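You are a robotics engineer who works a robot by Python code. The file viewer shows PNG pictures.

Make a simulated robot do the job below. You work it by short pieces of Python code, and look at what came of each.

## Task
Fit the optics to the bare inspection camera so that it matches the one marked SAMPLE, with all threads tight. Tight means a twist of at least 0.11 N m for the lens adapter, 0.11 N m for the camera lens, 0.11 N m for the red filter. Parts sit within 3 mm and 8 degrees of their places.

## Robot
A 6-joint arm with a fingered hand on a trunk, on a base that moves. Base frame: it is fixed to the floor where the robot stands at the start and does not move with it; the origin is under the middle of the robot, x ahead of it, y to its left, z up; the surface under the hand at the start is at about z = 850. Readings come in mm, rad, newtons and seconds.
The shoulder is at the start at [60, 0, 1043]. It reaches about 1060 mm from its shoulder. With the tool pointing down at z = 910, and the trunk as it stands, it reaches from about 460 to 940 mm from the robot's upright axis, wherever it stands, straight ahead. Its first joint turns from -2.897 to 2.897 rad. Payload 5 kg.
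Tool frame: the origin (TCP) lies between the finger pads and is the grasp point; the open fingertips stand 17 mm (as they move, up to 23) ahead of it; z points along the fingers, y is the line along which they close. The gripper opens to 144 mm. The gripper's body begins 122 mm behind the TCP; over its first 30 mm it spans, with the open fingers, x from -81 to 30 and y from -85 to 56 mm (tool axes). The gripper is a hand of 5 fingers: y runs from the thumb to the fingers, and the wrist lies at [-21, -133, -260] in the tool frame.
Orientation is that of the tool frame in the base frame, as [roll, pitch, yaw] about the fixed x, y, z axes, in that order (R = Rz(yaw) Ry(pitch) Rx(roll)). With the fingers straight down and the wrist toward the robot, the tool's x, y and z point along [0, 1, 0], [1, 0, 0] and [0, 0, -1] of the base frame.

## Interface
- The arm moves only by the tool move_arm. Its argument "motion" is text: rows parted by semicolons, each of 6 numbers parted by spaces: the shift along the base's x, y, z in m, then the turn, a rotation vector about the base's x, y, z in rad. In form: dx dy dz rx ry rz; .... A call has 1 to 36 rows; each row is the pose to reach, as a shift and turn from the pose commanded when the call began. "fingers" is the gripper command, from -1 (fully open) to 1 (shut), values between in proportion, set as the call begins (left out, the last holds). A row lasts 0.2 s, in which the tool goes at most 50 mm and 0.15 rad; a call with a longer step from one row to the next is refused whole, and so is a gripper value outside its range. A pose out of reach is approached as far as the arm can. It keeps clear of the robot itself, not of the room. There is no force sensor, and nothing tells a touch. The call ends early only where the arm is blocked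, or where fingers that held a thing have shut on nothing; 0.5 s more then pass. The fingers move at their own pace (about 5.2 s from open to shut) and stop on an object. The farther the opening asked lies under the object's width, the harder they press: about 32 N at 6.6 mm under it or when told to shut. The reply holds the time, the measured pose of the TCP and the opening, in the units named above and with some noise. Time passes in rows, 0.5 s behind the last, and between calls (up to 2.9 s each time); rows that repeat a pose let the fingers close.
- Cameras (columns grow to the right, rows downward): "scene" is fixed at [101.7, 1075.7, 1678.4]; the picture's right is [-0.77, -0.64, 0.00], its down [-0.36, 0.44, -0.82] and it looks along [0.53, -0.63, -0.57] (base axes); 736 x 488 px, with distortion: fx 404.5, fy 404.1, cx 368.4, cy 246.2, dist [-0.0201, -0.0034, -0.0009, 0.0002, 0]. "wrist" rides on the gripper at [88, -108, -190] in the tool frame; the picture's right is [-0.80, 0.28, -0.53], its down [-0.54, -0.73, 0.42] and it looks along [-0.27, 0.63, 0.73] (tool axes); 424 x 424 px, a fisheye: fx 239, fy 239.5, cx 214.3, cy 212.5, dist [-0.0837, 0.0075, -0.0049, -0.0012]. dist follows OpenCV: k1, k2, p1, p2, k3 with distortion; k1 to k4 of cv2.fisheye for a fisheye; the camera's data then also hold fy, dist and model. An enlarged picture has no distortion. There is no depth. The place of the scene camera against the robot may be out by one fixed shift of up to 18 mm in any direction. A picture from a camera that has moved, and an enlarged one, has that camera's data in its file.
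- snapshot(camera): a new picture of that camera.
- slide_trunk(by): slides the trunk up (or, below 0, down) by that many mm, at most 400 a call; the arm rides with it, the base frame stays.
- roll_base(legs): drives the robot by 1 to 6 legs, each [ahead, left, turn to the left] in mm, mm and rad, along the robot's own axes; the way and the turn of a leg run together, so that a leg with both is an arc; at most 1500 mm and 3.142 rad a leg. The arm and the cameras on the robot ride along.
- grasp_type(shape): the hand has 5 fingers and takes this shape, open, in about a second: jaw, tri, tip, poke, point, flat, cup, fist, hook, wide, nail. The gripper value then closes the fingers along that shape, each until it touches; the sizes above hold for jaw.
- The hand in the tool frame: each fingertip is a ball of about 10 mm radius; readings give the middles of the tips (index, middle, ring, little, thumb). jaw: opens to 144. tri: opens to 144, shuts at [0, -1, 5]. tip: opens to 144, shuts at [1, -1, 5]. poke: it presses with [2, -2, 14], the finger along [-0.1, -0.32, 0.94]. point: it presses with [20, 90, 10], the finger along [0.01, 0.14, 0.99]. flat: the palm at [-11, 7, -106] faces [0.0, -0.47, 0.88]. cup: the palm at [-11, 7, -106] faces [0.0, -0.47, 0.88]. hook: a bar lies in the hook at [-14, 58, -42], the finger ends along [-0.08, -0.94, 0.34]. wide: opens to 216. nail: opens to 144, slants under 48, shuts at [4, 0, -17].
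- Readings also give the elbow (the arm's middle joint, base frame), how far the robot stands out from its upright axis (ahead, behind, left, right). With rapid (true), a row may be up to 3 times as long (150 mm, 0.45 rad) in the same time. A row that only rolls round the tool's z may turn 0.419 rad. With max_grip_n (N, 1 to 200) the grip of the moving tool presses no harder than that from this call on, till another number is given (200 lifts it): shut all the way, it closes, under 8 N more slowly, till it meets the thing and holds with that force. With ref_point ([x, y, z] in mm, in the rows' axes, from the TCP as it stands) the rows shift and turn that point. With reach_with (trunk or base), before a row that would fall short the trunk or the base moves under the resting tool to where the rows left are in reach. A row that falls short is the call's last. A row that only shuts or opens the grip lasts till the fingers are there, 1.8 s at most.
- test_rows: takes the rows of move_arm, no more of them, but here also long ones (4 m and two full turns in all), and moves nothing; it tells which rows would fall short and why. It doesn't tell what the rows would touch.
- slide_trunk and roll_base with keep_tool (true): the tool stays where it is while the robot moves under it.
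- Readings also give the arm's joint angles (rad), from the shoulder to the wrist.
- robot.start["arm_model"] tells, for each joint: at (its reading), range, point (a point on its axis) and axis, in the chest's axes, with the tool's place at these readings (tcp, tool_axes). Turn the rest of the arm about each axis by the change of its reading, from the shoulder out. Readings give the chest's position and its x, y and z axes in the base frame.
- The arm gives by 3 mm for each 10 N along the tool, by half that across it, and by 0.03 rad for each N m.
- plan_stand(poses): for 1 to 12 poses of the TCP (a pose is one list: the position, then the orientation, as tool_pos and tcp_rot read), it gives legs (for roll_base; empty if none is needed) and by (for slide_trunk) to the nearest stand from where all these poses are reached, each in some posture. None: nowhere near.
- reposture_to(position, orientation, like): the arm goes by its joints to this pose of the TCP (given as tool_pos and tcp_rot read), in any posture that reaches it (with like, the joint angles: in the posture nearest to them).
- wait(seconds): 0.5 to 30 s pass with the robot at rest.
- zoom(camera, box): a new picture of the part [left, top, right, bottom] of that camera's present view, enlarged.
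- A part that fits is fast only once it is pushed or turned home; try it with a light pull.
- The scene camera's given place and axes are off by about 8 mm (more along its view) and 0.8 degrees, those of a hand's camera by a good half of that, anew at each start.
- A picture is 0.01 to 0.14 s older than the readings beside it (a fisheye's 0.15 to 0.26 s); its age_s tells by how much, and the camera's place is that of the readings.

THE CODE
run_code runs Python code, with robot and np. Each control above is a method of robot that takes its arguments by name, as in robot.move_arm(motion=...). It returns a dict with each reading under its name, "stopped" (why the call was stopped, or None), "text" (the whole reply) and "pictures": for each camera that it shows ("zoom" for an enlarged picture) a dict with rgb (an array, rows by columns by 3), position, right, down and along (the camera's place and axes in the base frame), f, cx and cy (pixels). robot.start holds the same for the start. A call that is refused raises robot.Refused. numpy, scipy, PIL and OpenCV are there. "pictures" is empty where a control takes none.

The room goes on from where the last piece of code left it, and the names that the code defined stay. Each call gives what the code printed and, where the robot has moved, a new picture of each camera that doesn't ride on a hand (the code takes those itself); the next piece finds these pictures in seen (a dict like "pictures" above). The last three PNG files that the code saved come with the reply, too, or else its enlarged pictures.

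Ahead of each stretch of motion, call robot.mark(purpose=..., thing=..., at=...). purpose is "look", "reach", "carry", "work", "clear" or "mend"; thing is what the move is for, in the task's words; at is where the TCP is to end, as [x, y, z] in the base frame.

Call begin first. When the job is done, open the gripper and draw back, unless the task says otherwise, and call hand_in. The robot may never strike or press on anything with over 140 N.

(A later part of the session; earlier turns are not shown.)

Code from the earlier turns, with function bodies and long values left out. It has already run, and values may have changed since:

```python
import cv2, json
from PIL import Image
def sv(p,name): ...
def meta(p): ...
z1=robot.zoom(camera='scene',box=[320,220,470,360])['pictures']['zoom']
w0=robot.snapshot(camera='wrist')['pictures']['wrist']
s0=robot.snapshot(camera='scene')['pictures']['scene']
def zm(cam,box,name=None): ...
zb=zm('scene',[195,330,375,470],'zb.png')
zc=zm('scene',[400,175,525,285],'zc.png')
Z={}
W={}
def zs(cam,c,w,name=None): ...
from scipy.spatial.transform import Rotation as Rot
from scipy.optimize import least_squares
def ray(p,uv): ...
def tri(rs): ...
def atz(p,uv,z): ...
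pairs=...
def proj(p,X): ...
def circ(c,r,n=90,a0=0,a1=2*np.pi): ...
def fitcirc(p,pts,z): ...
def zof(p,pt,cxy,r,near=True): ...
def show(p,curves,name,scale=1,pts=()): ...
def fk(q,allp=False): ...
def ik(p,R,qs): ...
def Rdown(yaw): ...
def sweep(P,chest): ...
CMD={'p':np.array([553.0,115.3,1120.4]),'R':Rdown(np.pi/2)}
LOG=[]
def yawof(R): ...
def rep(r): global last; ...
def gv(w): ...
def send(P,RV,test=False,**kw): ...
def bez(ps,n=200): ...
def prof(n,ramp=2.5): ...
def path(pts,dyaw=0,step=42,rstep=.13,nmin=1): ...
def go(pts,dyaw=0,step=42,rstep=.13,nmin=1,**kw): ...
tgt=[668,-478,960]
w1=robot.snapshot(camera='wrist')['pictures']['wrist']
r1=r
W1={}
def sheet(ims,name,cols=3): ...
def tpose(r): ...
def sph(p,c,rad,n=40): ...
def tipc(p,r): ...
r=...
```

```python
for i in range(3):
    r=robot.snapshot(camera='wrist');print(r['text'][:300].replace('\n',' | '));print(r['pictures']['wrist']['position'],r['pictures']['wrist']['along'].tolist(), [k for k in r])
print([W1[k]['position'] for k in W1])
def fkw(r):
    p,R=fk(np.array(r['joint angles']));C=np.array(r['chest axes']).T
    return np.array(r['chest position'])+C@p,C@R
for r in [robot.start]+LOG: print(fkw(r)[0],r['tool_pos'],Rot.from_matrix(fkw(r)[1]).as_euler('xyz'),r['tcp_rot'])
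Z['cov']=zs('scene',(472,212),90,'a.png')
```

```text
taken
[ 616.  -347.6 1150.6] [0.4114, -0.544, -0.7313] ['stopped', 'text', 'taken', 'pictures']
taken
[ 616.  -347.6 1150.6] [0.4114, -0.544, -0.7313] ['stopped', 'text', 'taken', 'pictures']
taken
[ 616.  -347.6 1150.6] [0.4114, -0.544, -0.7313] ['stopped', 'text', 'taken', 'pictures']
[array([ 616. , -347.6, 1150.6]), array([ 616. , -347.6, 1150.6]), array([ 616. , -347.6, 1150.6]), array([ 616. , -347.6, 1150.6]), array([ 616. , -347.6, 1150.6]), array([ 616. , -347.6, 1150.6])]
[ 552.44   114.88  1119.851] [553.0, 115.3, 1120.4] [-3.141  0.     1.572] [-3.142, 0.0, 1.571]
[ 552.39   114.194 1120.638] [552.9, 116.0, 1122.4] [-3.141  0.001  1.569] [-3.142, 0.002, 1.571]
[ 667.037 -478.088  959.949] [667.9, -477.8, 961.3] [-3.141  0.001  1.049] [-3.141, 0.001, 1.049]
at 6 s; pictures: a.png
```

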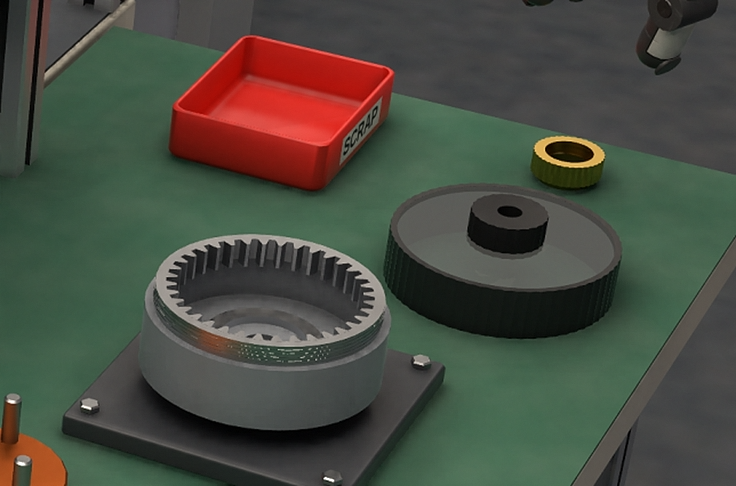

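```python
def orth(M):
    u,s,v=np.linalg.svd(M);return u@v
def camR(p): return orth(np.array([p['right'],p['down'],p['along']],float).T)
M0=orth(np.array([[-0.796,0.285,-0.534],[-0.5435,-0.725,0.423],[-0.267,0.627,0.732]]).T);m0=np.array([87.8,-108.4,-190.2])
S0=camR(s0);sp0=np.array(s0['position'],float)
VIEWS={}
def addview(name,r,w):
    t1,R1=tpose(r);t2,R2=fkw(r);R3=camR(w)@M0.T
    Rm=Rot.from_matrix([R1,orth(R2),R3]).mean().as_matrix()
    t3=np.array(w['position'])-R3@m0
    VIEWS[name]={'t':(t1+t2+t3)/3,'R':Rm,'tips':np.array(r['fingertips']),'raw':(t1,t2,t3),'cmd':CMD['p'].copy()}
addview('v0',robot.start,w0);addview('v1',r1,w1)
OBS=[] # (point name, view name, cam, normalized xy, sigma)
def nrm(p,uv):
    o,d=ray(p,uv);c=np.linalg.solve(np.array([p['right'],p['down'],p['along']],float).T,d);return c/np.linalg.norm(c)
def isw(p): return np.linalg.norm(np.array(p['position'])-sp0)>1
def ob(n,v,p,uv,s=1.0):
    d=nrm(p,uv);e=nrm(p,(uv[0]+.7,uv[1]+.7));sig=max(np.linalg.norm(d-e),1/3000)*s
    OBS.append((n,v,'w' if isw(p) else 's',d,sig))
for k,(a,b) in pairs.items():
    if k.startswith('bolt'): continue
    ob(k,'v0',*a);ob(k,'v0',*b)
ob('b2','v0',Z['cam'],(411,388));ob('b2','v0',W['cam'],(153,250));ob('b3','v0',Z['cam'],(538,232));ob('b3','v0',W['cam'],(283,301))
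ob('ad','v1',W1['ad'],(224,198))
ob('knob','v1',Z['cov'],(509,211));ob('knob','v0',W['ad'],(145.5,147));ob('knob','v1',W1['cover'],(285,150))
ob('bA','v1',Z['cov'],(421,359));ob('bA','v1',W1['bolts'],(79,307))
ob('tr','v1',Z['cov'],(393,69),3);ob('tr','v0',W['ad'],(227,45),3);ob('tr','v1',W1['tray'],(384,309),3)
ob('tc','v1',Z['h1'],(499,439),2);ob('tc','v0',W['ad'],(260,330),2)
ob('#0','v1',W1['tips'],(122,217),4);ob('#1','v1',W1['tips'],(226,284),4);ob('#4','v1',W1['thumb'],(153,168),5)
ob('#0','v1',Z['h1'],(293,262),2);ob('#1','v1',Z['h1'],(329,257),2);ob('#4','v1',Z['h1'],(397,320),2)
ob('#0','v0',Z['tips'],(164,308),3);ob('#4','v0',Z['tips'],(508,416),3);ob('#1','v0',W['tips'],(145,264),4)
CAL={'s':np.zeros(6),'w':np.zeros(6)};PTS={};DV={}
def rv(x): return cv2.Rodrigues(np.asarray(x,float))[0]
def vpose(v,dv=None):
    dv=DV.get(v,np.zeros(6)) if dv is None else dv
    return VIEWS[v]['t']+dv[:3],rv(dv[3:]/1000)@VIEWS[v]['R']
def campose(c,tp,cs,cw):
    if c=='s': return sp0+cs[:3],rv(cs[3:]/1000)@S0
    t,R=tp;return t+R@(m0+cw[:3]),R@rv(cw[3:]/1000)@M0
def cal(p,v=None):
    o,R=campose('w' if isw(p) else 's',vpose(v) if isw(p) else None,CAL['s'],CAL['w'])
    q=dict(p);q.update(position=o,right=R[:,0],down=R[:,1],along=R[:,2]);return q
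EXTRA=[]
def ba(verbose=True):
    names=sorted({o[0] for o in OBS if o[0][0]!='#'});vs=list(VIEWS)
    for n in names:
        if n not in PTS:
            if n[0]=='@': PTS[n]=np.zeros(3);continue
            rs=[]
            for o in OBS:
                if o[0]==n:
                    c,R=campose(o[2],vpose(o[1]),CAL['s'],CAL['w']);rs.append((c,R@o[3]))
            PTS[n]=tri(rs)[0] if len(rs)>1 else rs[0][0]+rs[0][1]*(865-rs[0][0][2])/rs[0][1][2]
    x0=np.r_[CAL['s'],CAL['w'],np.concatenate([DV.get(v,np.zeros(6)) for v in vs]),np.concatenate([PTS[n] for n in names])]
    nv=len(vs)
    def f(x):
        cs,cw=x[:6],x[6:12];dv=x[12:12+6*nv].reshape(-1,6);P=dict(zip(names,x[12+6*nv:].reshape(-1,3)))
        tp={v:vpose(v,d) for v,d in zip(vs,dv)};cp={v:campose('w',tp[v],cs,cw) for v in vs};sc=campose('s',None,cs,cw)
        res=[]
        for n,v,c,d,sig in OBS:
            t,R=tp[v]
            X=t+R@VIEWS[v]['tips'][int(n[1])] if n[0]=='#' else (t+R@P[n] if n[0]=='@' else P[n])
            o,Rc=sc if c=='s' else cp[v];e=Rc.T@(X-o);res.append((e/np.sqrt(e@e)-d)/sig)
        return np.r_[np.concatenate(res),cs/[15,15,15,14,14,14],cw/[4,4,4,7,7,7],(dv/[.45,.45,.45,.9,.9,.9]).ravel(),(x[12+6*nv:]-x0[12+6*nv:])/300,[g(P) for g in EXTRA]]
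    s=least_squares(f,x0,loss='soft_l1',f_scale=2.5);x=s.x
    CAL['s'],CAL['w']=x[:6],x[6:12]
    for v,d in zip(vs,x[12:12+6*nv].reshape(-1,6)): DV[v]=d
    sd=np.sqrt(np.diag(np.linalg.inv(s.jac.T@s.jac)))
    for n,p,e in zip(names,x[12+6*nv:].reshape(-1,3),sd[12+6*nv:].reshape(-1,3)):
        PTS[n]=p
        if verbose: print(n,p.round(1),e.round(1))
    print('scene',CAL['s'].round(1),sd[:6].round(1));print('wrist',CAL['w'].round(1),sd[6:12].round(1))
    e=np.linalg.norm(s.fun[:3*len(OBS)].reshape(-1,3),axis=1)
    print('rms',np.sqrt((e**2).mean()).round(2),[(o[0],o[1],o[2],round(float(k),1)) for o,k in zip(OBS,e) if k>2])
ba()
```

```text
ad [ 677.  -490.   868.2] [0.9 1.2 1.6]
b2 [572.  486.5 866.3] [2.2 2.6 3.1]
b3 [581.5 417.4 866.6] [2.1 2.2 3. ]
bA [ 637.6 -244.7  867.8] [1.1 1.6 1.3]
gear [759.2 431.9 873.3] [2.8 2.3 3.3]
knob [ 654.4 -363.7  892.9] [0.9 1.2 1.3]
lens [611.9   5.5 901. ] [1.5 1.6 2.5]
mount [611.6 456.5 921.9] [2.1 2.3 2.8]
red [639.3 100.3 865.7] [1.8 1.3 2.8]
samp [779.4 338.9 991.5] [2.6 1.7 2.6]
tc [ 590.5 -555.9  851.3] [ 3.3 12.8  7.4]
tr [ 785.5 -493.9  881.4] [2.1 2.7 2.9]
scene [-5.9 -1.9 12.3 -6.1 -7.5  4.2] [4.5 6.  5.5 2.2 4.9 2. ]
wrist [ 5.4  0.9 -0.5  2.1 -7.2  0.4] [0.7 1.3 1.6 4.8 2.5 2.2]
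rms 0.39 []
at 6 s; pictures: none, as the robot has not moved
```

```python
def view(name):
    w=robot.snapshot(camera='wrist')['pictures']['wrist'];addview(name,last,w);VIEWS[name]['w']=w
    global CUR;CUR=name
    return w
def zat(cam,X,w,name=None):
    full=cal(VIEWS[CUR]['w'],CUR) if cam=='wrist' else cal(s0)
    p=zs(cam,proj(full,X)[0],w,name);p['view']=CUR;return p
g=PTS['ad']-CMD['R']@np.array([0,0.9,0]);g[2]=869.5
robot.mark(purpose='reach',thing='lens adapter',at=g.tolist())
go([[g[0],g[1],915],g],step=25)
view('v2')
a=zat('wrist',PTS['ad'],90);b=zat('scene',PTS['ad'],50)
def C(p): return cal(p,p.get('view'))
def tipv(p):
    t,R=vpose(p['view']);return [sph(C(p),t+R@VIEWS[p['view']]['tips'][i],10) for i in(0,1,4)]
show(C(a),[circ(PTS['ad'],18),circ(PTS['ad'],12.3)]+tipv(a),'a.png',2);show(C(b),[circ(PTS['ad'],18,40)]+tipv(b),'b.png');print(VIEWS['v2']['raw'],last['fingertips'])
```

```text
t 7.4 stop None pos [675.3, -489.4, 870.8] err [-0.9  0.2  1.3] yaw 60.1 rerr [0. 1. 2.] w 62.5
(array([ 675.3, -489.4,  870.8]), array([ 675.322, -489.173,  869.777]), array([ 673.66 , -489.099,  870.817])) [[11.7, 41.3, 5.9], [-12.9, 41.2, 4.6], [-34.9, -10.4, -77.7], [-51.5, -11.7, -87.0], [0.4, -42.3, 5.4]]
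at 7 s; pictures: scene, a.png, b.png
```

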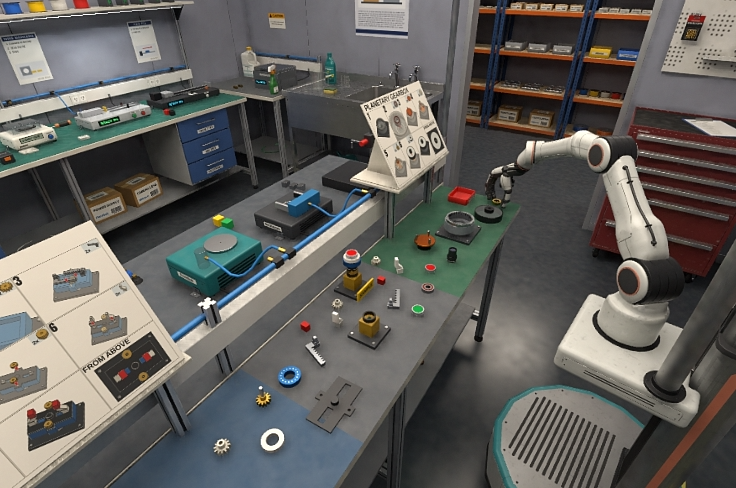

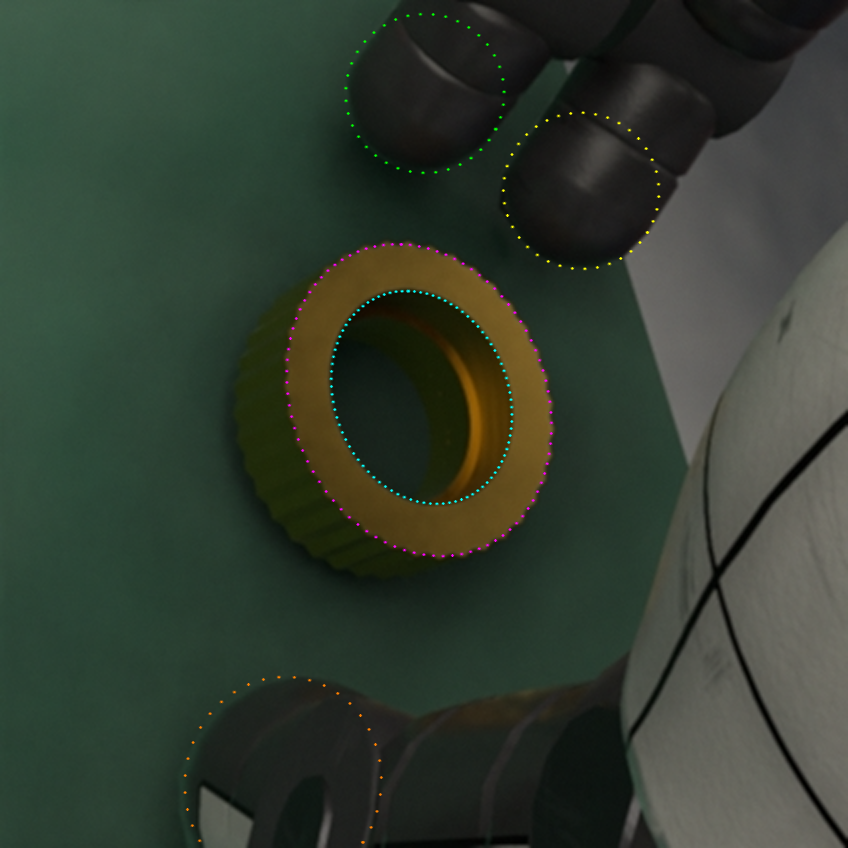

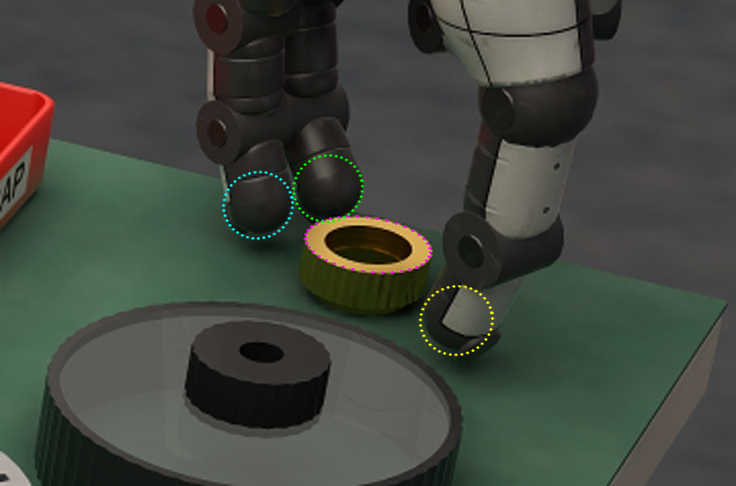

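```python
from scipy.ndimage import map_coordinates, gaussian_filter
def circn(c,r,nv=(0,0,1),n=90,a0=0,a1=2*np.pi):
    nv=np.array(nv,float);nv/=np.linalg.norm(nv);u=np.array([1.,0,0])-nv*nv[0];u/=np.linalg.norm(u);v=np.cross(nv,u)
    a=np.linspace(a0,a1,n,endpoint=False);return np.array(c,float)+r*(np.outer(np.cos(a),u)+np.outer(np.sin(a),v))
def edges(pc,c,r,nv=(0,0,1),srch=4,n=120,a0=0,a1=2*np.pi,shift=(0,0),thr=2.0):
    im=np.sqrt(np.asarray(pc['rgb']).astype(float)/255)*255;im=gaussian_filter(im,(1,1,0))
    q=proj(pc,circn(c,r,nv,n,a0,a1))+shift;q2=proj(pc,circn(c,r,nv,n,a0+1e-3,a1+1e-3))+shift
    t=q2-q;t/=np.linalg.norm(t,axis=1)[:,None];N=np.c_[t[:,1],-t[:,0]]
    s=np.arange(-srch,srch+.01,.25);S=q[:,None]+s[None,:,None]*N[:,None]
    V=np.stack([map_coordinates(im[...,k],[S[...,1],S[...,0]],order=3,mode='nearest') for k in range(3)],-1)
    G=np.linalg.norm(np.gradient(V,.25,axis=1),axis=2);i=G.argmax(1);H,Wd=im.shape[:2]
    ok=(i>0)&(i<len(s)-1)&(G.max(1)>thr)&(q[:,0]>srch)&(q[:,0]<Wd-srch)&(q[:,1]>srch)&(q[:,1]<H-srch)
    return S[np.arange(n),i][ok]
def coarse(pc,cs,rng=25):
    im=gaussian_filter(np.sqrt(np.asarray(pc['rgb']).astype(float)/255)*255,(1.2,1.2,0));gy,gx=np.gradient(im,axis=(0,1))
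    Q=[];NN=[]
    for X in cs:
        q=proj(pc,X);t=np.gradient(q,axis=0);t/=np.linalg.norm(t,axis=1)[:,None];Q.append(q);NN.append(np.c_[t[:,1],-t[:,0]])
    Q=np.round(np.concatenate(Q)).astype(int);NN=np.concatenate(NN);best=(-1,None)
    for du in range(-rng,rng+1):
        for dv in range(-rng,rng+1):
            u=np.clip(Q[:,0]+du,0,im.shape[1]-1);v=np.clip(Q[:,1]+dv,0,im.shape[0]-1)
            sc=np.sqrt(np.linalg.norm(gx[v,u]*NN[:,:1]+gy[v,u]*NN[:,1:],axis=1)).mean()
            if sc>best[0]: best=(sc,(du,dv))
    return np.array(best[1])
def fitring(pcs,c,radii,nv=(0,0,1),tilt=False,fixz=False,freer=False,rng=25,name=None,scale=2):
    c=np.array(c,float);radii=np.array(radii,float);nv=np.array(nv,float)/nv[2]
    sh=[coarse(p,[circn(c,r,nv) for r in radii],rng) if rng else np.zeros(2) for p in pcs]
    for it in range(3):
        E=[(p,j,edges(p,c,r,nv,srch=5 if it==0 else 3,shift=s if it==0 else (0,0))) for p,s in zip(pcs,sh) for j,r in enumerate(radii)]
        D=[(np.array(p['position']),j,np.array([ray(p,q)[1] for q in e])) for p,j,e in E if len(e)]
        x0=np.r_[c,nv[:2],radii]
        def f(x):
            n_=np.r_[x[3:5],1];o=[]
            for O,j,d in D:
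                X=O+d*(((x[:3]-O)@n_)/(d@n_))[:,None];o.append(np.linalg.norm(X-x[:3],axis=1)-x[5+j])
            return np.concatenate(o)
        free=np.r_[True,True,not fixz,tilt,tilt,[freer]*len(radii)].astype(bool)
        def g(y):
            x=x0.copy();x[free]=y;return f(x)
        s=least_squares(g,x0[free],loss='cauchy',f_scale=.15);x=x0.copy();x[free]=s.x
        c,nv,radii=x[:3],np.r_[x[3:5],1],x[5:]
    if name: sheet([show(p,[circn(c,r,nv,50) for r in radii],None,scale if isw(p) else 1) for p in pcs],name)
    return {'c':c,'n':nv,'r':radii,'med':round(float(np.median(np.abs(s.fun))),3),'N':len(s.fun)}
def obring(n,p,v,c,radii,s=.5,rng=25,name=None):
    pc=cal(p,v);f=fitring([pc],c,radii,fixz=True,freer=True,rng=rng,name=name)
    OBS[:]=[o for o in OBS if not(o[0]==n and o[2]==('w' if isw(p) else 's') and (o[1]==v or (not isw(p) and n[0]!='@')))]
    ob(n,v,p,proj(pc,f['c'])[0],s);print(n,v,f);return f
obring('ad',a,'v2',PTS['ad'],[18,12.3]);obring('ad',b,'v2',PTS['ad'],[18,12.3]);obring('ad',W1['ad'],'v1',PTS['ad'],[18,12.3])
k=zat('wrist',PTS['knob'],70);obring('knob',k,'v2',PTS['knob'],[18.5,6],name='c.png')
print('knurl bottom',zof(C(a),(272/2,511/2),PTS['ad'],18),'bore ledge',zof(C(a),(483/2,410/2),PTS['ad'],12.3,False))
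P=[CMD['p']+np.array([1,-.3,-1])]*2
send(P,[np.zeros(3)]*2,fingers=1,max_grip_n=12);print(last['text'])
```

```text
ad v2 {'c': array([ 677.014, -490.   ,  868.246]), 'n': array([0., 0., 1.]), 'r': array([18.104, 12.439]), 'med': 0.06, 'N': 240}
ad v2 {'c': array([ 676.73 , -489.749,  868.246]), 'n': array([0., 0., 1.]), 'r': array([18.298, 12.425]), 'med': 0.107, 'N': 240}
ad v1 {'c': array([ 677.478, -490.558,  868.246]), 'n': array([0., 0., 1.]), 'r': array([18.266, 12.557]), 'med': 0.065, 'N': 233}
knob v2 {'c': array([ 654.145, -364.373,  892.91 ]), 'n': array([0., 0., 1.]), 'r': array([18.621,  6.052]), 'med': 0.045, 'N': 236}
knurl bottom 856.7395336658309 bore ledge 862.6146733337526
t 8.3 stop None pos [677.2, -488.7, 870.1] err [-0.   1.2  1.6] yaw 60.1 rerr [0. 1. 2.] w 42.0
time: 8.3
tool_pos: [677.2, -488.7, 870.1]
tcp_rot: [-3.141, 0.0, 1.049]
width: 42.0
shape: tri
fingertips: [[11.8, 30.1, 6.1], [-12.8, 31.1, 4.5], [-34.9, -10.4, -77.7], [-51.5, -11.7, -87.0], [1.3, -32.7, 4.8]]
joint angles: [0.733, 0.756, 0.0, 1.262, 0.115, 0.583, -0.552]
elbow: [261.2, -180.3, 1273.8]
joints allow a turn about the tool's z of: [0.0, -0.873]
trunk travel left (down, up): [-452.0, 138.0]
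robot x, y, heading: [-0.7, 2.0, -0.004]
stands out: [750.0, 319.0, 319.0, 582.0]
chest position: [1.3, -1.2, 1042.2]
chest axes: [[1.0, 0.0, -0.0012], [0.0, 1.0, 0.001], [0.0012, -0.001, 1.0]]
at 8 s; pictures: scene, c.png
```

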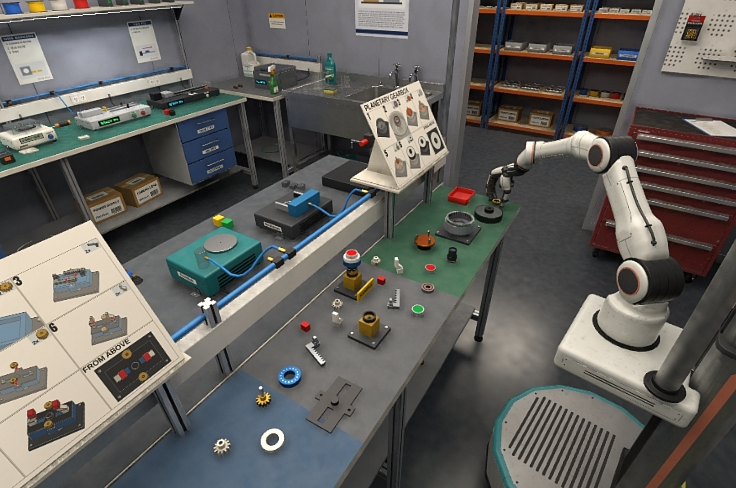

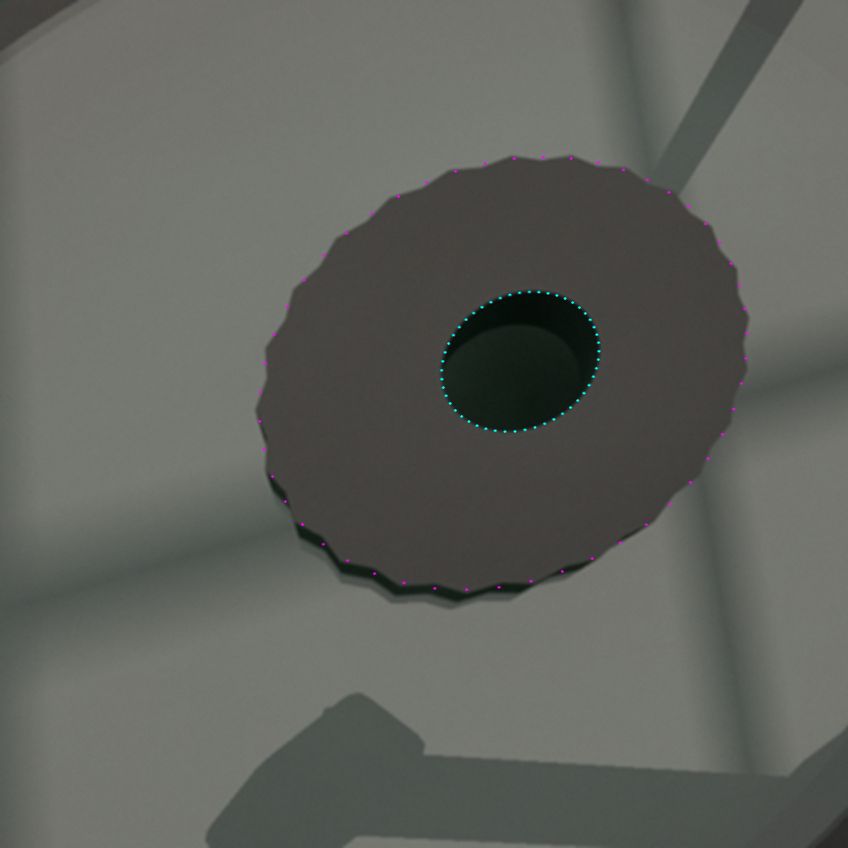

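```python
rep(robot.wait(seconds=0.5));print(last['fingertips'])
view('v3')
k=zat('wrist',PTS['knob'],70);obring('knob',k,'v3',PTS['knob'],[18.5,6])
obring('knob',W1['cover'],'v1',PTS['knob'],[18.5,6])
ba()
a=zat('wrist',PTS['ad'],70);b=zat('scene',PTS['ad'],50)
def intool(f,v=None):
    t,R=vpose(v or CUR);return R.T@(f['c']-t),R.T@f['n']
f=fitring([C(a),C(b)],PTS['ad'],[18.1,12.45],tilt=True,name='a.png');print(f,intool(f))
```

```text
t 9.1 stop None pos [677.1, -488.6, 870.0] err [-0.1  1.3  1.5] yaw 60.1 rerr [0. 1. 2.] w 29.6
[[12.9, 25.5, 6.4], [-12.8, 24.4, 4.5], [-35.1, -9.7, -82.9], [-50.4, -11.0, -91.6], [-0.1, -25.3, 3.7]]
knob v3 {'c': array([ 654.517, -364.326,  892.91 ]), 'n': array([0., 0., 1.]), 'r': array([18.689,  6.074]), 'med': 0.042, 'N': 234}
knob v1 {'c': array([ 654.382, -363.677,  892.91 ]), 'n': array([0., 0., 1.]), 'r': array([18.758,  5.978]), 'med': 0.105, 'N': 231}
ad [ 677.7 -491.5  866.4] [0.6 1.1 1.3]
b2 [571.9 487.9 866.4] [2.  2.3 3.1]
b3 [581.4 418.7 866.6] [1.9 1.9 3. ]
bA [ 637.4 -244.2  867.4] [0.9 1.3 1.3]
gear [759.5 433.2 873.4] [2.7 2.1 3.2]
knob [ 654.4 -363.9  892.2] [0.7 1.  1.2]
lens [612.1   5.6 900.4] [1.4 1.6 2.5]
mount [611.5 457.8 922.1] [2.  2.1 2.7]
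red [639.5 100.7 865.2] [1.7 1.2 2.8]
samp [779.8 339.8 991.7] [2.6 1.6 2.5]
tc [ 590.4 -555.7  850.5] [ 3.2 12.7  7.3]
tr [ 786.2 -494.6  880.3] [2.  2.7 2.9]
scene [-7.9 -0.4 15.  -4.6 -8.2  4.6] [4.2 5.9 5.1 1.8 4.4 1.9]
wrist [ 5.4  0.5 -1.3  2.  -5.7  0.2] [0.7 1.2 1.4 3.8 1.9 2. ]
rms 0.46 []
{'c': array([ 675.892, -490.175,  866.686]), 'n': array([0.017, 0.005, 1.   ]), 'r': array([18.1 , 12.45]), 'med': 0.161, 'N': 407} (array([-0.587,  0.609,  2.975]), array([ 0.012,  0.011, -1.   ]))
at 9 s; pictures: scene
```

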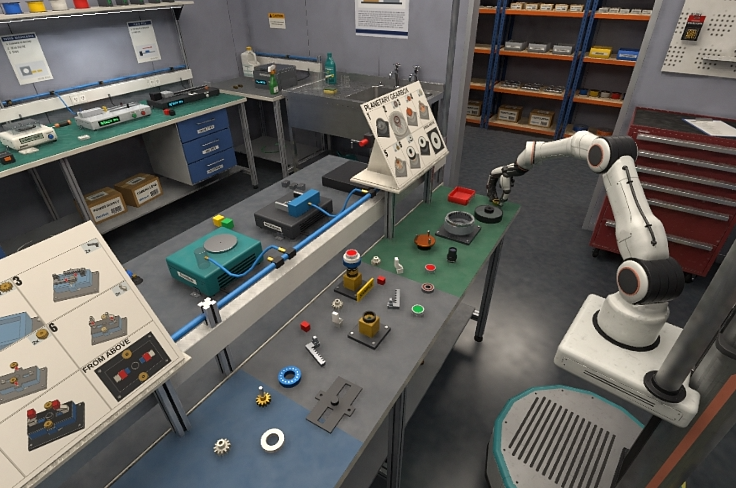

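```python
show(C(a),[circn(f['c'],r,f['n']) for r in f['r']]+tipv(a),'g1.png',2);show(C(b),tipv(b),'g2.png')
```

```text
at 9 s; pictures: g1.png, g2.png
```

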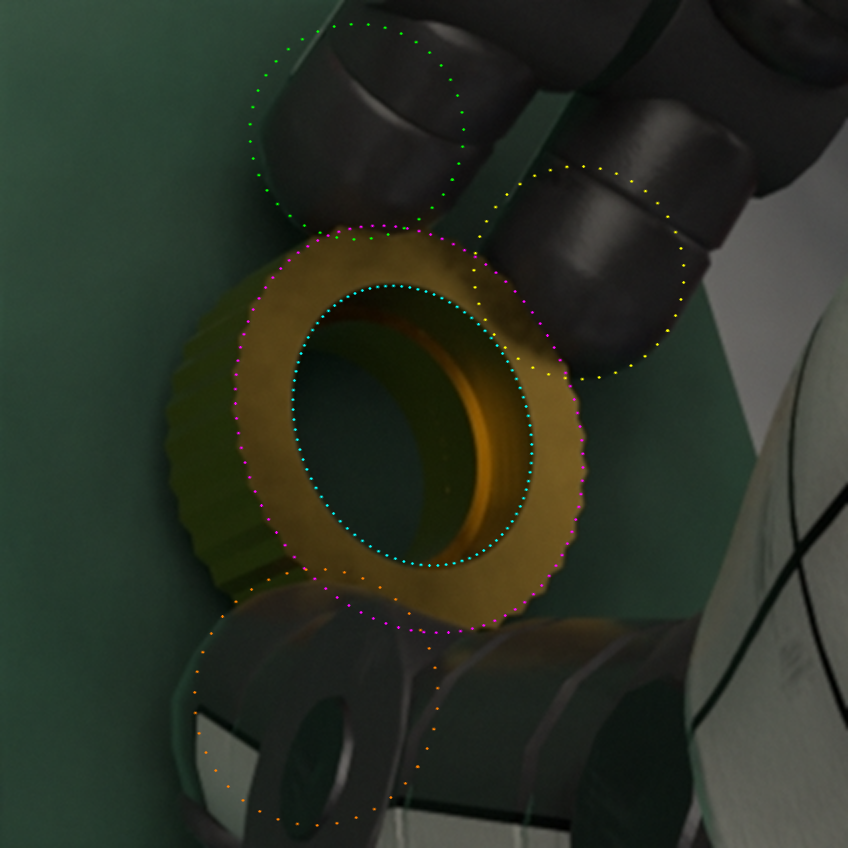

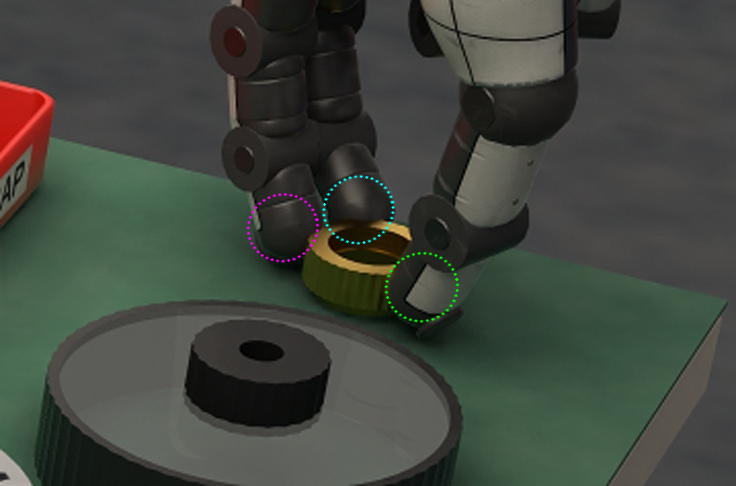

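```python
def join(*segs):
    # segs: (pts,dyaw_deg,step,rstep) run one after the other in one call
    sp,sR=CMD['p'].copy(),CMD['R'];P=[];RV=[];a0=np.zeros(3)
    for pts,dy,st,rs in segs:
        p,r=path(pts,np.radians(dy),st,rs);P+=list(p);RV+=[a0+x for x in r];a0=RV[-1];CMD['p']=np.array(p[-1])
    CMD['p']=sp;return P,RV
def liftgo(pts,dyaw,lift=(4,12,26),step=44,rstep=.135):
    sp=CMD['p'].copy();P=[sp+[0,0,h] for h in lift];RV=[np.zeros(3)]*len(lift)
    CMD['p']=P[-1];p,r=path(pts,np.radians(dyaw),step,rstep);CMD['p']=sp
    return P+list(p[1:]),RV+list(r[1:])
P,RV=liftgo([[675,-485,1010],[595,35,1000]],105);print(len(P),send(P,RV,test=True))
robot.mark(purpose='carry',thing='lens adapter',at=[611,458,942])
send(P,RV);print(last['fingertips'],last['joint angles'])
w=view('v4');show(w,[],'a.png',2)
t,R=vpose('v4');X=t+R@[-.5,.6,2.5]
a=zat('wrist',X,70);b=zat('scene',X,50)
f=fitring([C(a),C(b)],X,[18.1,12.45],tilt=True,name='b.png');print(f,intool(f))
```

```text
19 every row is in reach
fingertips at the last pose, as now bent (base frame): [[588.0, 63.0, 995.0], [613.0, 56.0, 996.0], [626.0, 16.0, 1083.0], [641.0, 11.0, 1092.0], [588.0, 11.0, 997.0]]
t 13.9 stop None pos [594.2, 33.9, 1001.0] err [-0.8 -1.1  1. ] yaw 165.0 rerr [-3. -0. -1.] w 28.8
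[[12.9, 23.6, 6.1], [-12.8, 24.4, 4.5], [-36.5, -7.4, -92.9], [-52.0, -7.9, -99.6], [-0.1, -25.3, 3.7]] [0.188, 0.269, 0.0, 1.67, 0.265, 1.463, -2.164]
{'c': array([594.898,  36.103, 997.762]), 'n': array([-0.034,  0.018,  1.   ]), 'r': array([18.1 , 12.45]), 'med': 0.192, 'N': 308} (array([-0.643,  1.975,  3.621]), array([ 0.038,  0.006, -1.   ]))
at 14 s; pictures: scene, a.png
```

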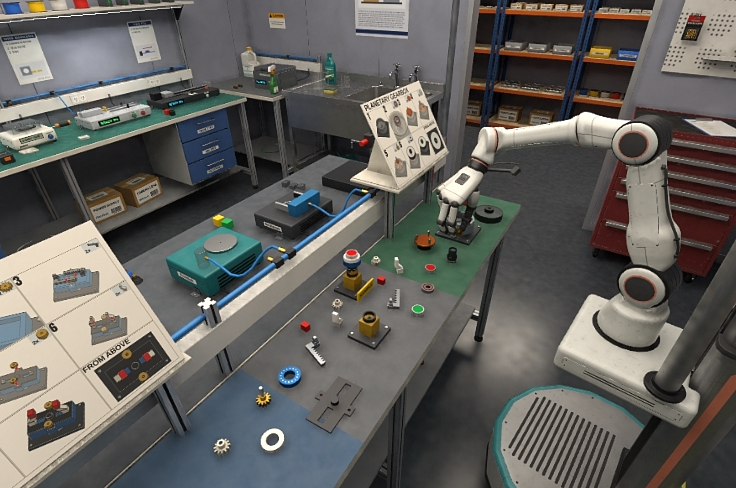

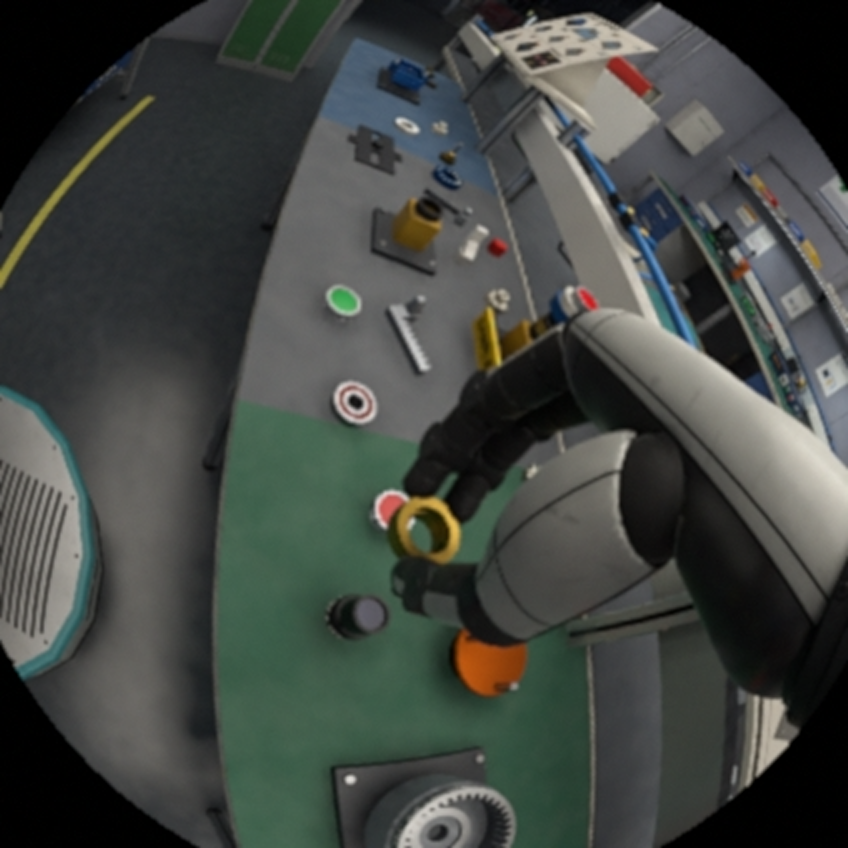

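```python
HA={'v4':(a,b)}
sheet([show(C(a),[circn(f['c'],r,f['n']) for r in f['r']],None,2),show(C(b),[circn(f['c'],r,f['n'],30) for r in f['r']],None)],'g1.png')
PTS['green']=atz(cal(z1),(447,307),865);PTS['bear']=atz(cal(z1),(481,231),862)
PTS['blue']=atz(cal(Z['blue']),(374,228),864);PTS['white']=atz(cal(Z['white']),(374,233),860)
W4={k:zat('wrist',PTS[k],60) for k in['lens','bear','green','mount','gear','blue','white','bA','b2']}
sheet([show(C(W4[k]),[circ(PTS[k],1,8)],None) for k in W4],'g2.png')
for k in['green','bear','gear']: Z[k]=zat('scene',PTS[k],60)
sheet([show(C(Z[k]),[circ(PTS[k],1,8)],None) for k in['green','bear']],'g3.png')
```

```text
at 14 s; pictures: g1.png, g2.png, g3.png
```

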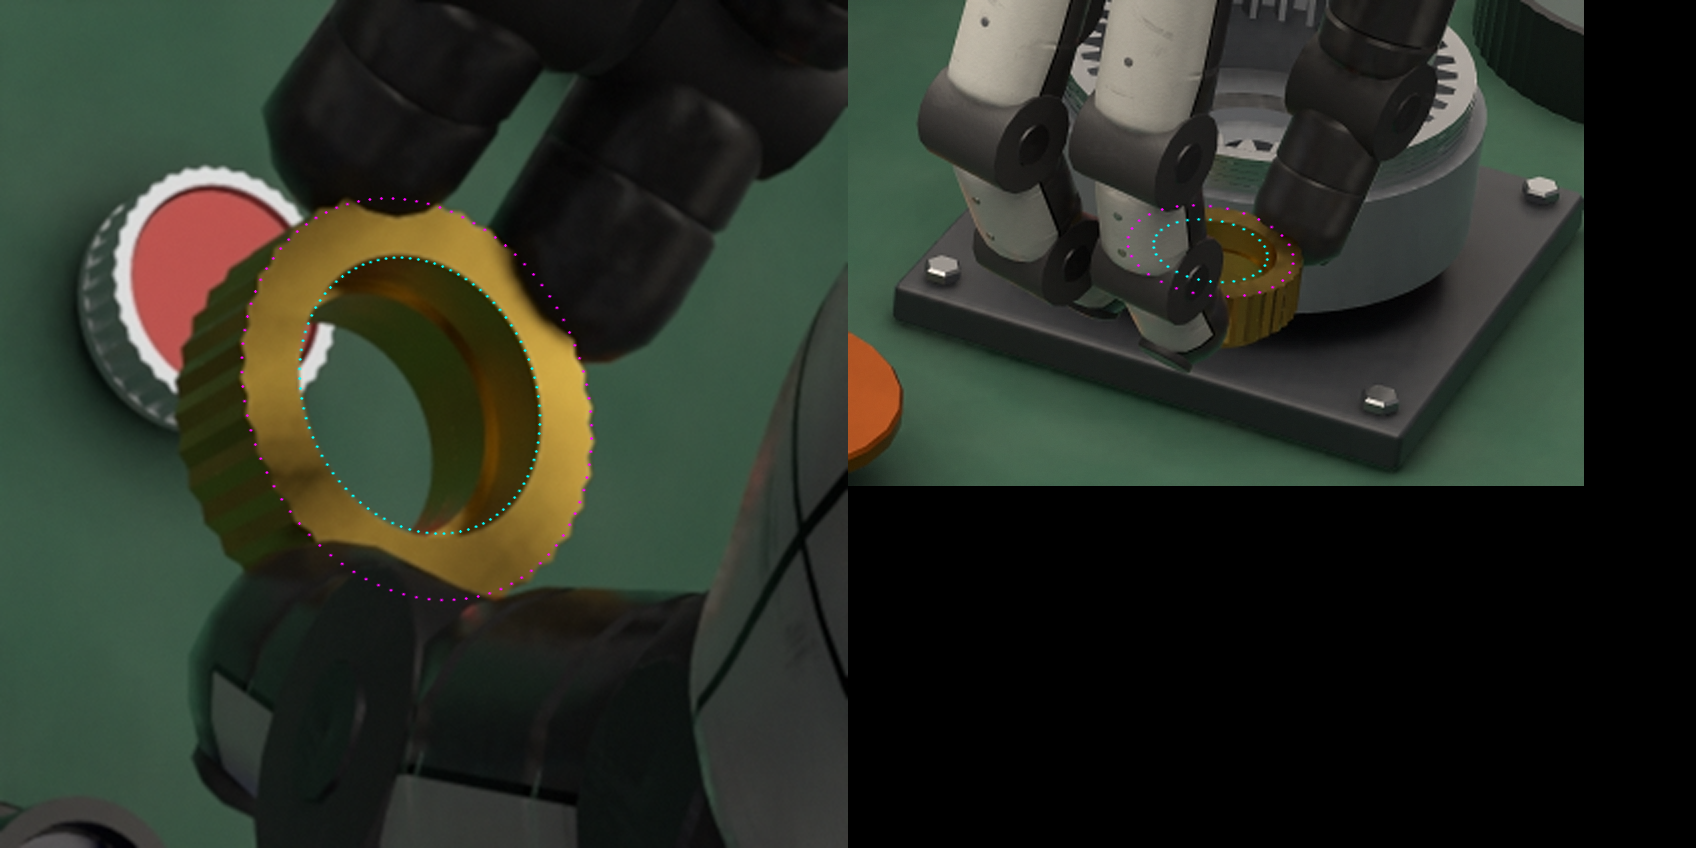

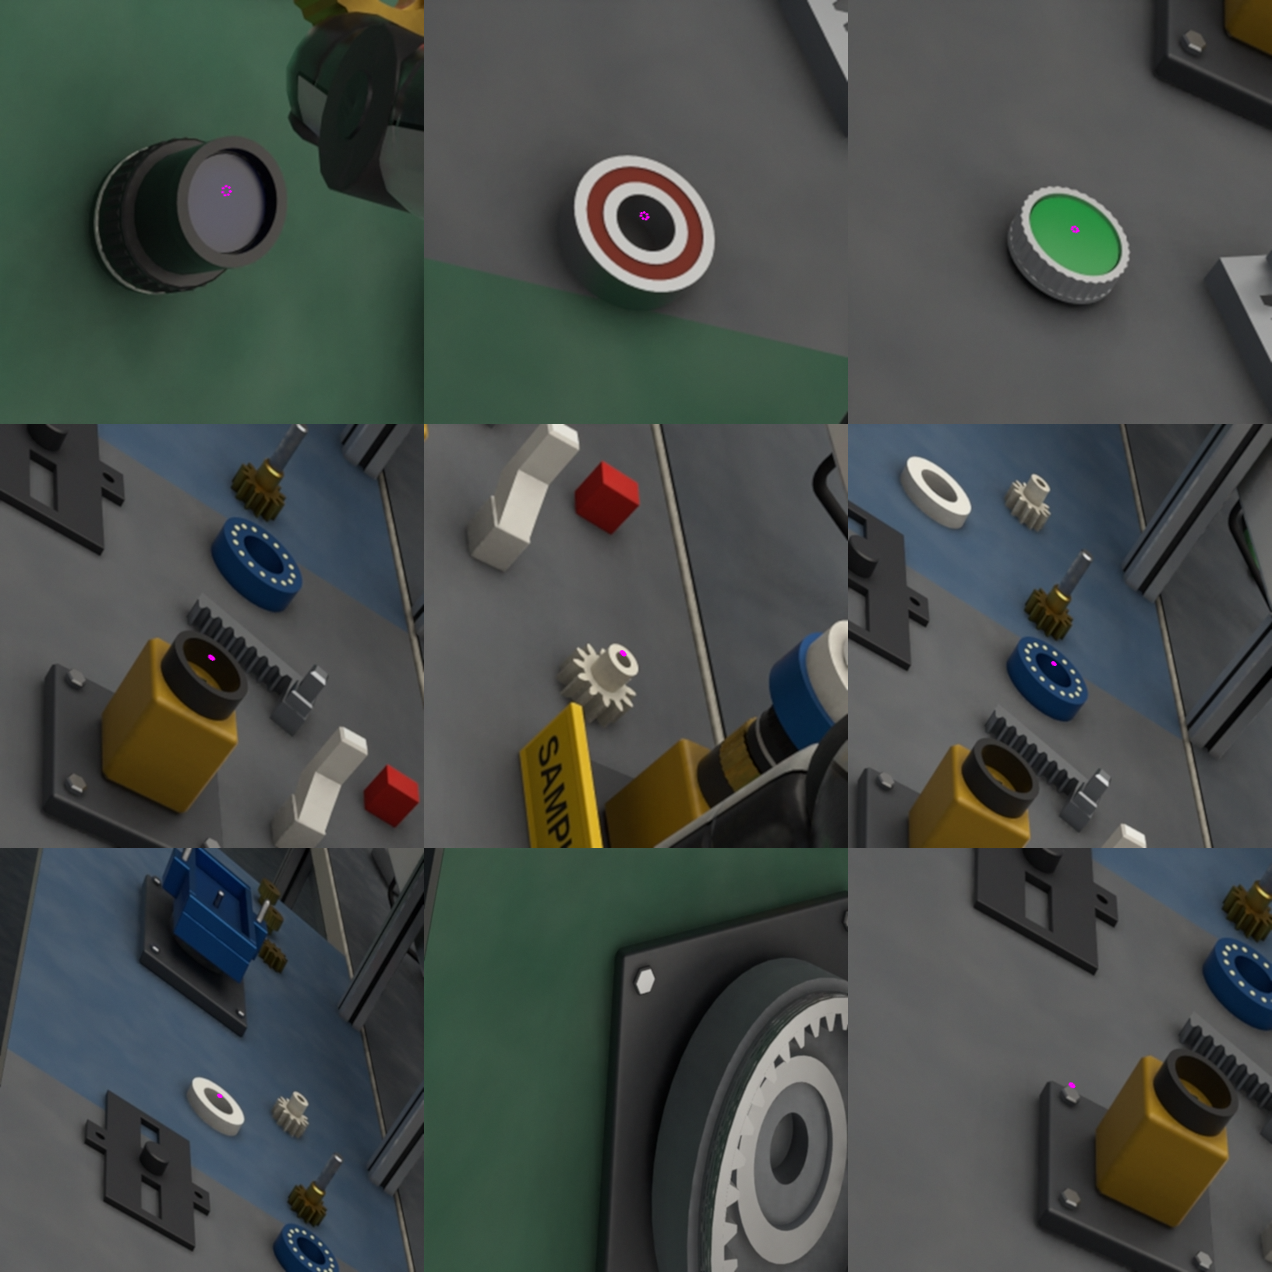

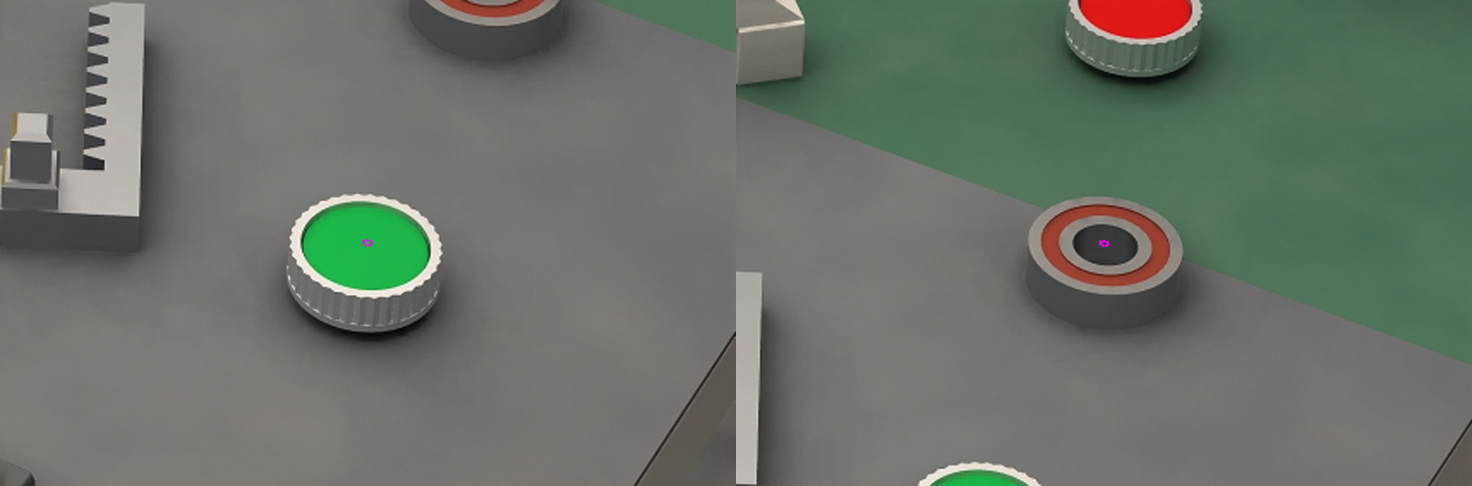

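```python
RAD={'lens':[13.6,11.2],'bear':[18,15,10.8,7.4],'green':[17.8,15],'red':[17.8,15],'mount':[18,14.1],'gear':[7,3.3],'blue':[27,13.9],'white':[24.3,13.9],'samp':[17.8,15]}
for k in['lens','bear','green','mount','gear','blue','white']: obring(k,W4[k],'v4',PTS[k],RAD[k],rng=15)
for k,p in[('lens',Z['lens']),('red',Z['lens']),('bear',Z['bear']),('green',Z['green']),('mount',Z['cam']),('gear',Z['gear']),('blue',Z['blue']),('white',Z['white']),('samp',Z['samp'])]: obring(k,p,'v0',PTS[k],RAD[k],rng=8)
for k,p in[('lens',W['lens']),('red',W['lens']),('mount',W['cam']),('gear',W['samp']),('samp',W['samp'])]: obring(k,p,'v0',PTS[k],RAD[k],rng=8)
ob('b2','v4',W4['b2'],(1071-848,1095-848));ob('b3','v4',W4['b2'],(1071.5-848,1197-848))
ob('bB','v4',W4['bA'],(646-424,981-848));ob('bB','v4',b,(1381-848,395))
ba()
a3=None
```

```text
lens v4 {'c': array([614.113,   3.735, 900.419]), 'n': array([0., 0., 1.]), 'r': array([14.1  , 11.311]), 'med': 0.004, 'N': 235}
bear v4 {'c': array([591.22 , 186.252, 862.   ]), 'n': array([0., 0., 1.]), 'r': array([18.347, 14.378, 10.184,  6.23 ]), 'med': 0.247, 'N': 270}
green v4 {'c': array([557.029, 296.094, 865.   ]), 'n': array([0., 0., 1.]), 'r': array([18.3  , 15.583]), 'med': 0.088, 'N': 240}
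mount v4 {'c': array([612.212, 453.011, 922.105]), 'n': array([0., 0., 1.]), 'r': array([18.425, 14.283]), 'med': 0.09, 'N': 224}
gear v4 {'c': array([759.71 , 429.327, 873.434]), 'n': array([0., 0., 1.]), 'r': array([8.125, 3.827]), 'med': 0.003, 'N': 240}
blue v4 {'c': array([666.744, 694.971, 864.   ]), 'n': array([0., 0., 1.]), 'r': array([22.539, 13.757]), 'med': 0.149, 'N': 180}
white v4 {'c': array([567.532, 828.255, 860.   ]), 'n': array([0., 0., 1.]), 'r': array([25.028, 13.611]), 'med': 0.01, 'N': 240}
lens v0 {'c': array([612.555,   5.274, 900.419]), 'n': array([0., 0., 1.]), 'r': array([14.027, 11.238]), 'med': 0.067, 'N': 237}
red v0 {'c': array([639.537, 100.991, 865.206]), 'n': array([0., 0., 1.]), 'r': array([18.25 , 15.632]), 'med': 0.086, 'N': 240}
bear v0 {'c': array([589.845, 188.81 , 862.   ]), 'n': array([0., 0., 1.]), 'r': array([18.411, 15.144, 10.283,  6.998]), 'med': 0.257, 'N': 314}
green v0 {'c': array([556.012, 298.851, 865.   ]), 'n': array([0., 0., 1.]), 'r': array([18.248, 15.668]), 'med': 0.08, 'N': 240}
mount v0 {'c': array([611.646, 457.97 , 922.105]), 'n': array([0., 0., 1.]), 'r': array([18.491, 14.566]), 'med': 0.005, 'N': 236}
gear v0 {'c': array([758.839, 432.872, 873.434]), 'n': array([0., 0., 1.]), 'r': array([8.049, 4.068]), 'med': 0.005, 'N': 240}
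blue v0 {'c': array([666.704, 702.961, 864.   ]), 'n': array([0., 0., 1.]), 'r': array([27.959, 14.256]), 'med': 0.048, 'N': 240}
white v0 {'c': array([567.686, 837.991, 860.   ]), 'n': array([0., 0., 1.]), 'r': array([24.98 , 14.264]), 'med': 0.037, 'N': 240}
samp v0 {'c': array([779.508, 340.255, 991.709]), 'n': array([0., 0., 1.]), 'r': array([18.239, 15.611]), 'med': 0.093, 'N': 237}
lens v0 {'c': array([612.438,   5.808, 900.419]), 'n': array([0., 0., 1.]), 'r': array([14.067, 11.235]), 'med': 0.01, 'N': 237}
red v0 {'c': array([639.702, 100.787, 865.206]), 'n': array([0., 0., 1.]), 'r': array([18.379, 15.642]), 'med': 0.095, 'N': 240}
mount v0 {'c': array([611.603, 458.229, 922.105]), 'n': array([0., 0., 1.]), 'r': array([18.582, 14.47 ]), 'med': 0.024, 'N': 236}
gear v0 {'c': array([759.402, 433.434, 873.434]), 'n': array([0., 0., 1.]), 'r': array([8.166, 3.87 ]), 'med': 0.003, 'N': 233}
samp v0 {'c': array([780.255, 339.885, 991.709]), 'n': array([0., 0., 1.]), 'r': array([15.452, 15.452]), 'med': 0.102, 'N': 240}
ad [ 678.3 -492.   865.9] [0.5 0.9 1.1]
b2 [575.6 488.8 863.6] [1.  2.  1.5]
b3 [585.  419.2 863.9] [0.9 1.7 1.5]
bA [ 638.8 -244.8  866.3] [0.7 1.1 1. ]
bB [ 624.3 -129.3  863.5] [0.8 1.3 1.8]
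bear [592.5 188.8 860.1] [0.6 0.8 1.3]
blue [671.4 705.2 862.2] [1.2 3.  1.9]
gear [763.2 433.4 872.2] [1.1 1.8 1.6]
green [558.6 299.7 863.2] [0.8 1.2 1.4]
knob [ 655.1 -364.3  891.6] [0.5 0.8 1. ]
lens [614.4   4.9 899. ] [0.5 0.5 1.2]
mount [615.  458.8 920.4] [0.9 1.8 1.3]
red [642.5  99.9 863. ] [0.7 0.6 1.5]
samp [783.7 339.6 990.7] [1.2 1.4 1.3]
tc [ 591.  -557.2  848.9] [ 3.1 12.3  7. ]
tr [ 786.7 -495.4  880.2] [2.  2.6 2.8]
white [571.6 841.5 858.4] [1.4 3.5 2.1]
scene [-10.9   4.1  16.   -3.3 -13.6   2.8] [3.3 4.2 4.1 1.3 2.6 1.4]
wrist [ 5.4  0.5 -0.1 -2.5 -5.1  3.1] [0.5 0.8 1.1 1.8 1.4 1.3]
rms 0.47 []
at 14 s; pictures: none, as the robot has not moved
```

```python
RAD={'lens':[14.05,11.25],'bear':[18.45],'green':[18.3,15.65],'red':[18.3,15.65],'mount':[18.5,14.5],'gear':[8.05,3.95],'blue':[28,14.3],'white':[25,14.3],'samp':[18.3,15.65],'ad':[18.3,12.55]}
OBS[:]=[o for o in OBS if not(o[0]=='blue' and o[1]=='v4')]
obring('blue',W4['mount'],'v4',PTS['blue'],RAD['blue'],s=1,rng=3);obring('samp',W['samp'],'v0',PTS['samp'],[15.65],rng=3)
obring('bear',W4['bear'],'v4',PTS['bear'],RAD['bear'],rng=3);obring('bear',Z['bear'],'v0',PTS['bear'],RAD['bear'],rng=3)
t,R=vpose('v4');f=fitring([C(a)],t+R@[-.6,2,3.6],RAD['ad'],tilt=True,rng=10);print(f,intool(f))
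robot.mark(purpose='carry',thing='lens adapter',at=[615,459,945])
r=robot.roll_base(legs=[[0,420,0]]);CMD['p']=CMD['p']+[0,420,0];rep(r);print(r['text'])
w=view('v5');show(w,[],'g1.png',2)
t,R=vpose(CUR);X=t+R@[-.6,2,3.6]
a=zat('wrist',X,70);b=zat('scene',X-[0,0,35],90);HA[CUR]=(a,b)
f=fitring([C(a)],X,RAD['ad'],tilt=True);print(f,intool(f))
f=fitring([C(a),C(b)],X,RAD['ad'],tilt=True,name='g2.png');print(f,intool(f),VIEWS[CUR]['raw'])
```

```text
blue v4 {'c': array([671.362, 704.916, 862.175]), 'n': array([0., 0., 1.]), 'r': array([28.131, 14.039]), 'med': 0.091, 'N': 201}
samp v0 {'c': array([783.69 , 339.563, 990.737]), 'n': array([0., 0., 1.]), 'r': array([15.554]), 'med': 0.016, 'N': 120}
bear v4 {'c': array([592.111, 189.444, 860.054]), 'n': array([0., 0., 1.]), 'r': array([18.511]), 'med': 0.17, 'N': 79}
bear v0 {'c': array([591.601, 190.194, 860.054]), 'n': array([0., 0., 1.]), 'r': array([18.484]), 'med': 0.186, 'N': 93}
{'c': array([593.553,  35.685, 999.422]), 'n': array([0.005, 0.024, 1.   ]), 'r': array([18.3 , 12.55]), 'med': 0.05, 'N': 205} (array([0.262, 1.176, 1.88 ]), array([ 0.001,  0.022, -1.   ]))
t 16.6 stop None pos [594.8, 454.1, 1001.0] err [-0.2 -0.9  1. ] yaw 165.0 rerr [-5. -2.  0.] w 27.4
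time: 16.6
tool_pos: [594.8, 454.1, 1001.0]
tcp_rot: [-3.137, 0.003, 2.88]
width: 27.4
shape: tri
fingertips: [[11.7, 23.6, 5.5], [-11.7, 24.0, 5.1], [-35.8, -5.4, -93.4], [-52.0, -7.9, -99.6], [-0.1, -27.0, 4.7]]
joint angles: [0.188, 0.267, 0.0, 1.67, 0.264, 1.463, -2.162]
elbow: [189.7, 394.6, 1372.5]
trunk travel left (down, up): [-452.0, 138.0]
robot x, y, heading: [-2.7, 416.6, 0.003]
stands out: [689.0, 319.0, 319.0, 319.0]
chest position: [1.8, 418.9, 1042.2]
chest axes: [[1.0, 0.0015, -0.0011], [-0.0015, 1.0, 0.0], [0.0011, 0.0, 1.0]]
{'c': array([594.072, 454.252, 999.625]), 'n': array([-0.033,  0.023,  1.   ]), 'r': array([18.3 , 12.55]), 'med': 0.048, 'N': 195} (array([0.244, 0.157, 1.857]), array([ 0.036,  0.01 , -1.   ]))
{'c': array([595.754, 455.766, 996.116]), 'n': array([-0.011, -0.012,  1.   ]), 'r': array([18.3 , 12.55]), 'med': 0.134, 'N': 323} (array([-0.982,  2.066,  5.363]), array([ 0.006, -0.018, -1.   ])) (array([ 594.8,  454.1, 1001. ]), array([ 594.612,  453.945, 1001.978]), array([ 593.383,  454.089, 1001.473]))
at 17 s; pictures: scene, g1.png
```

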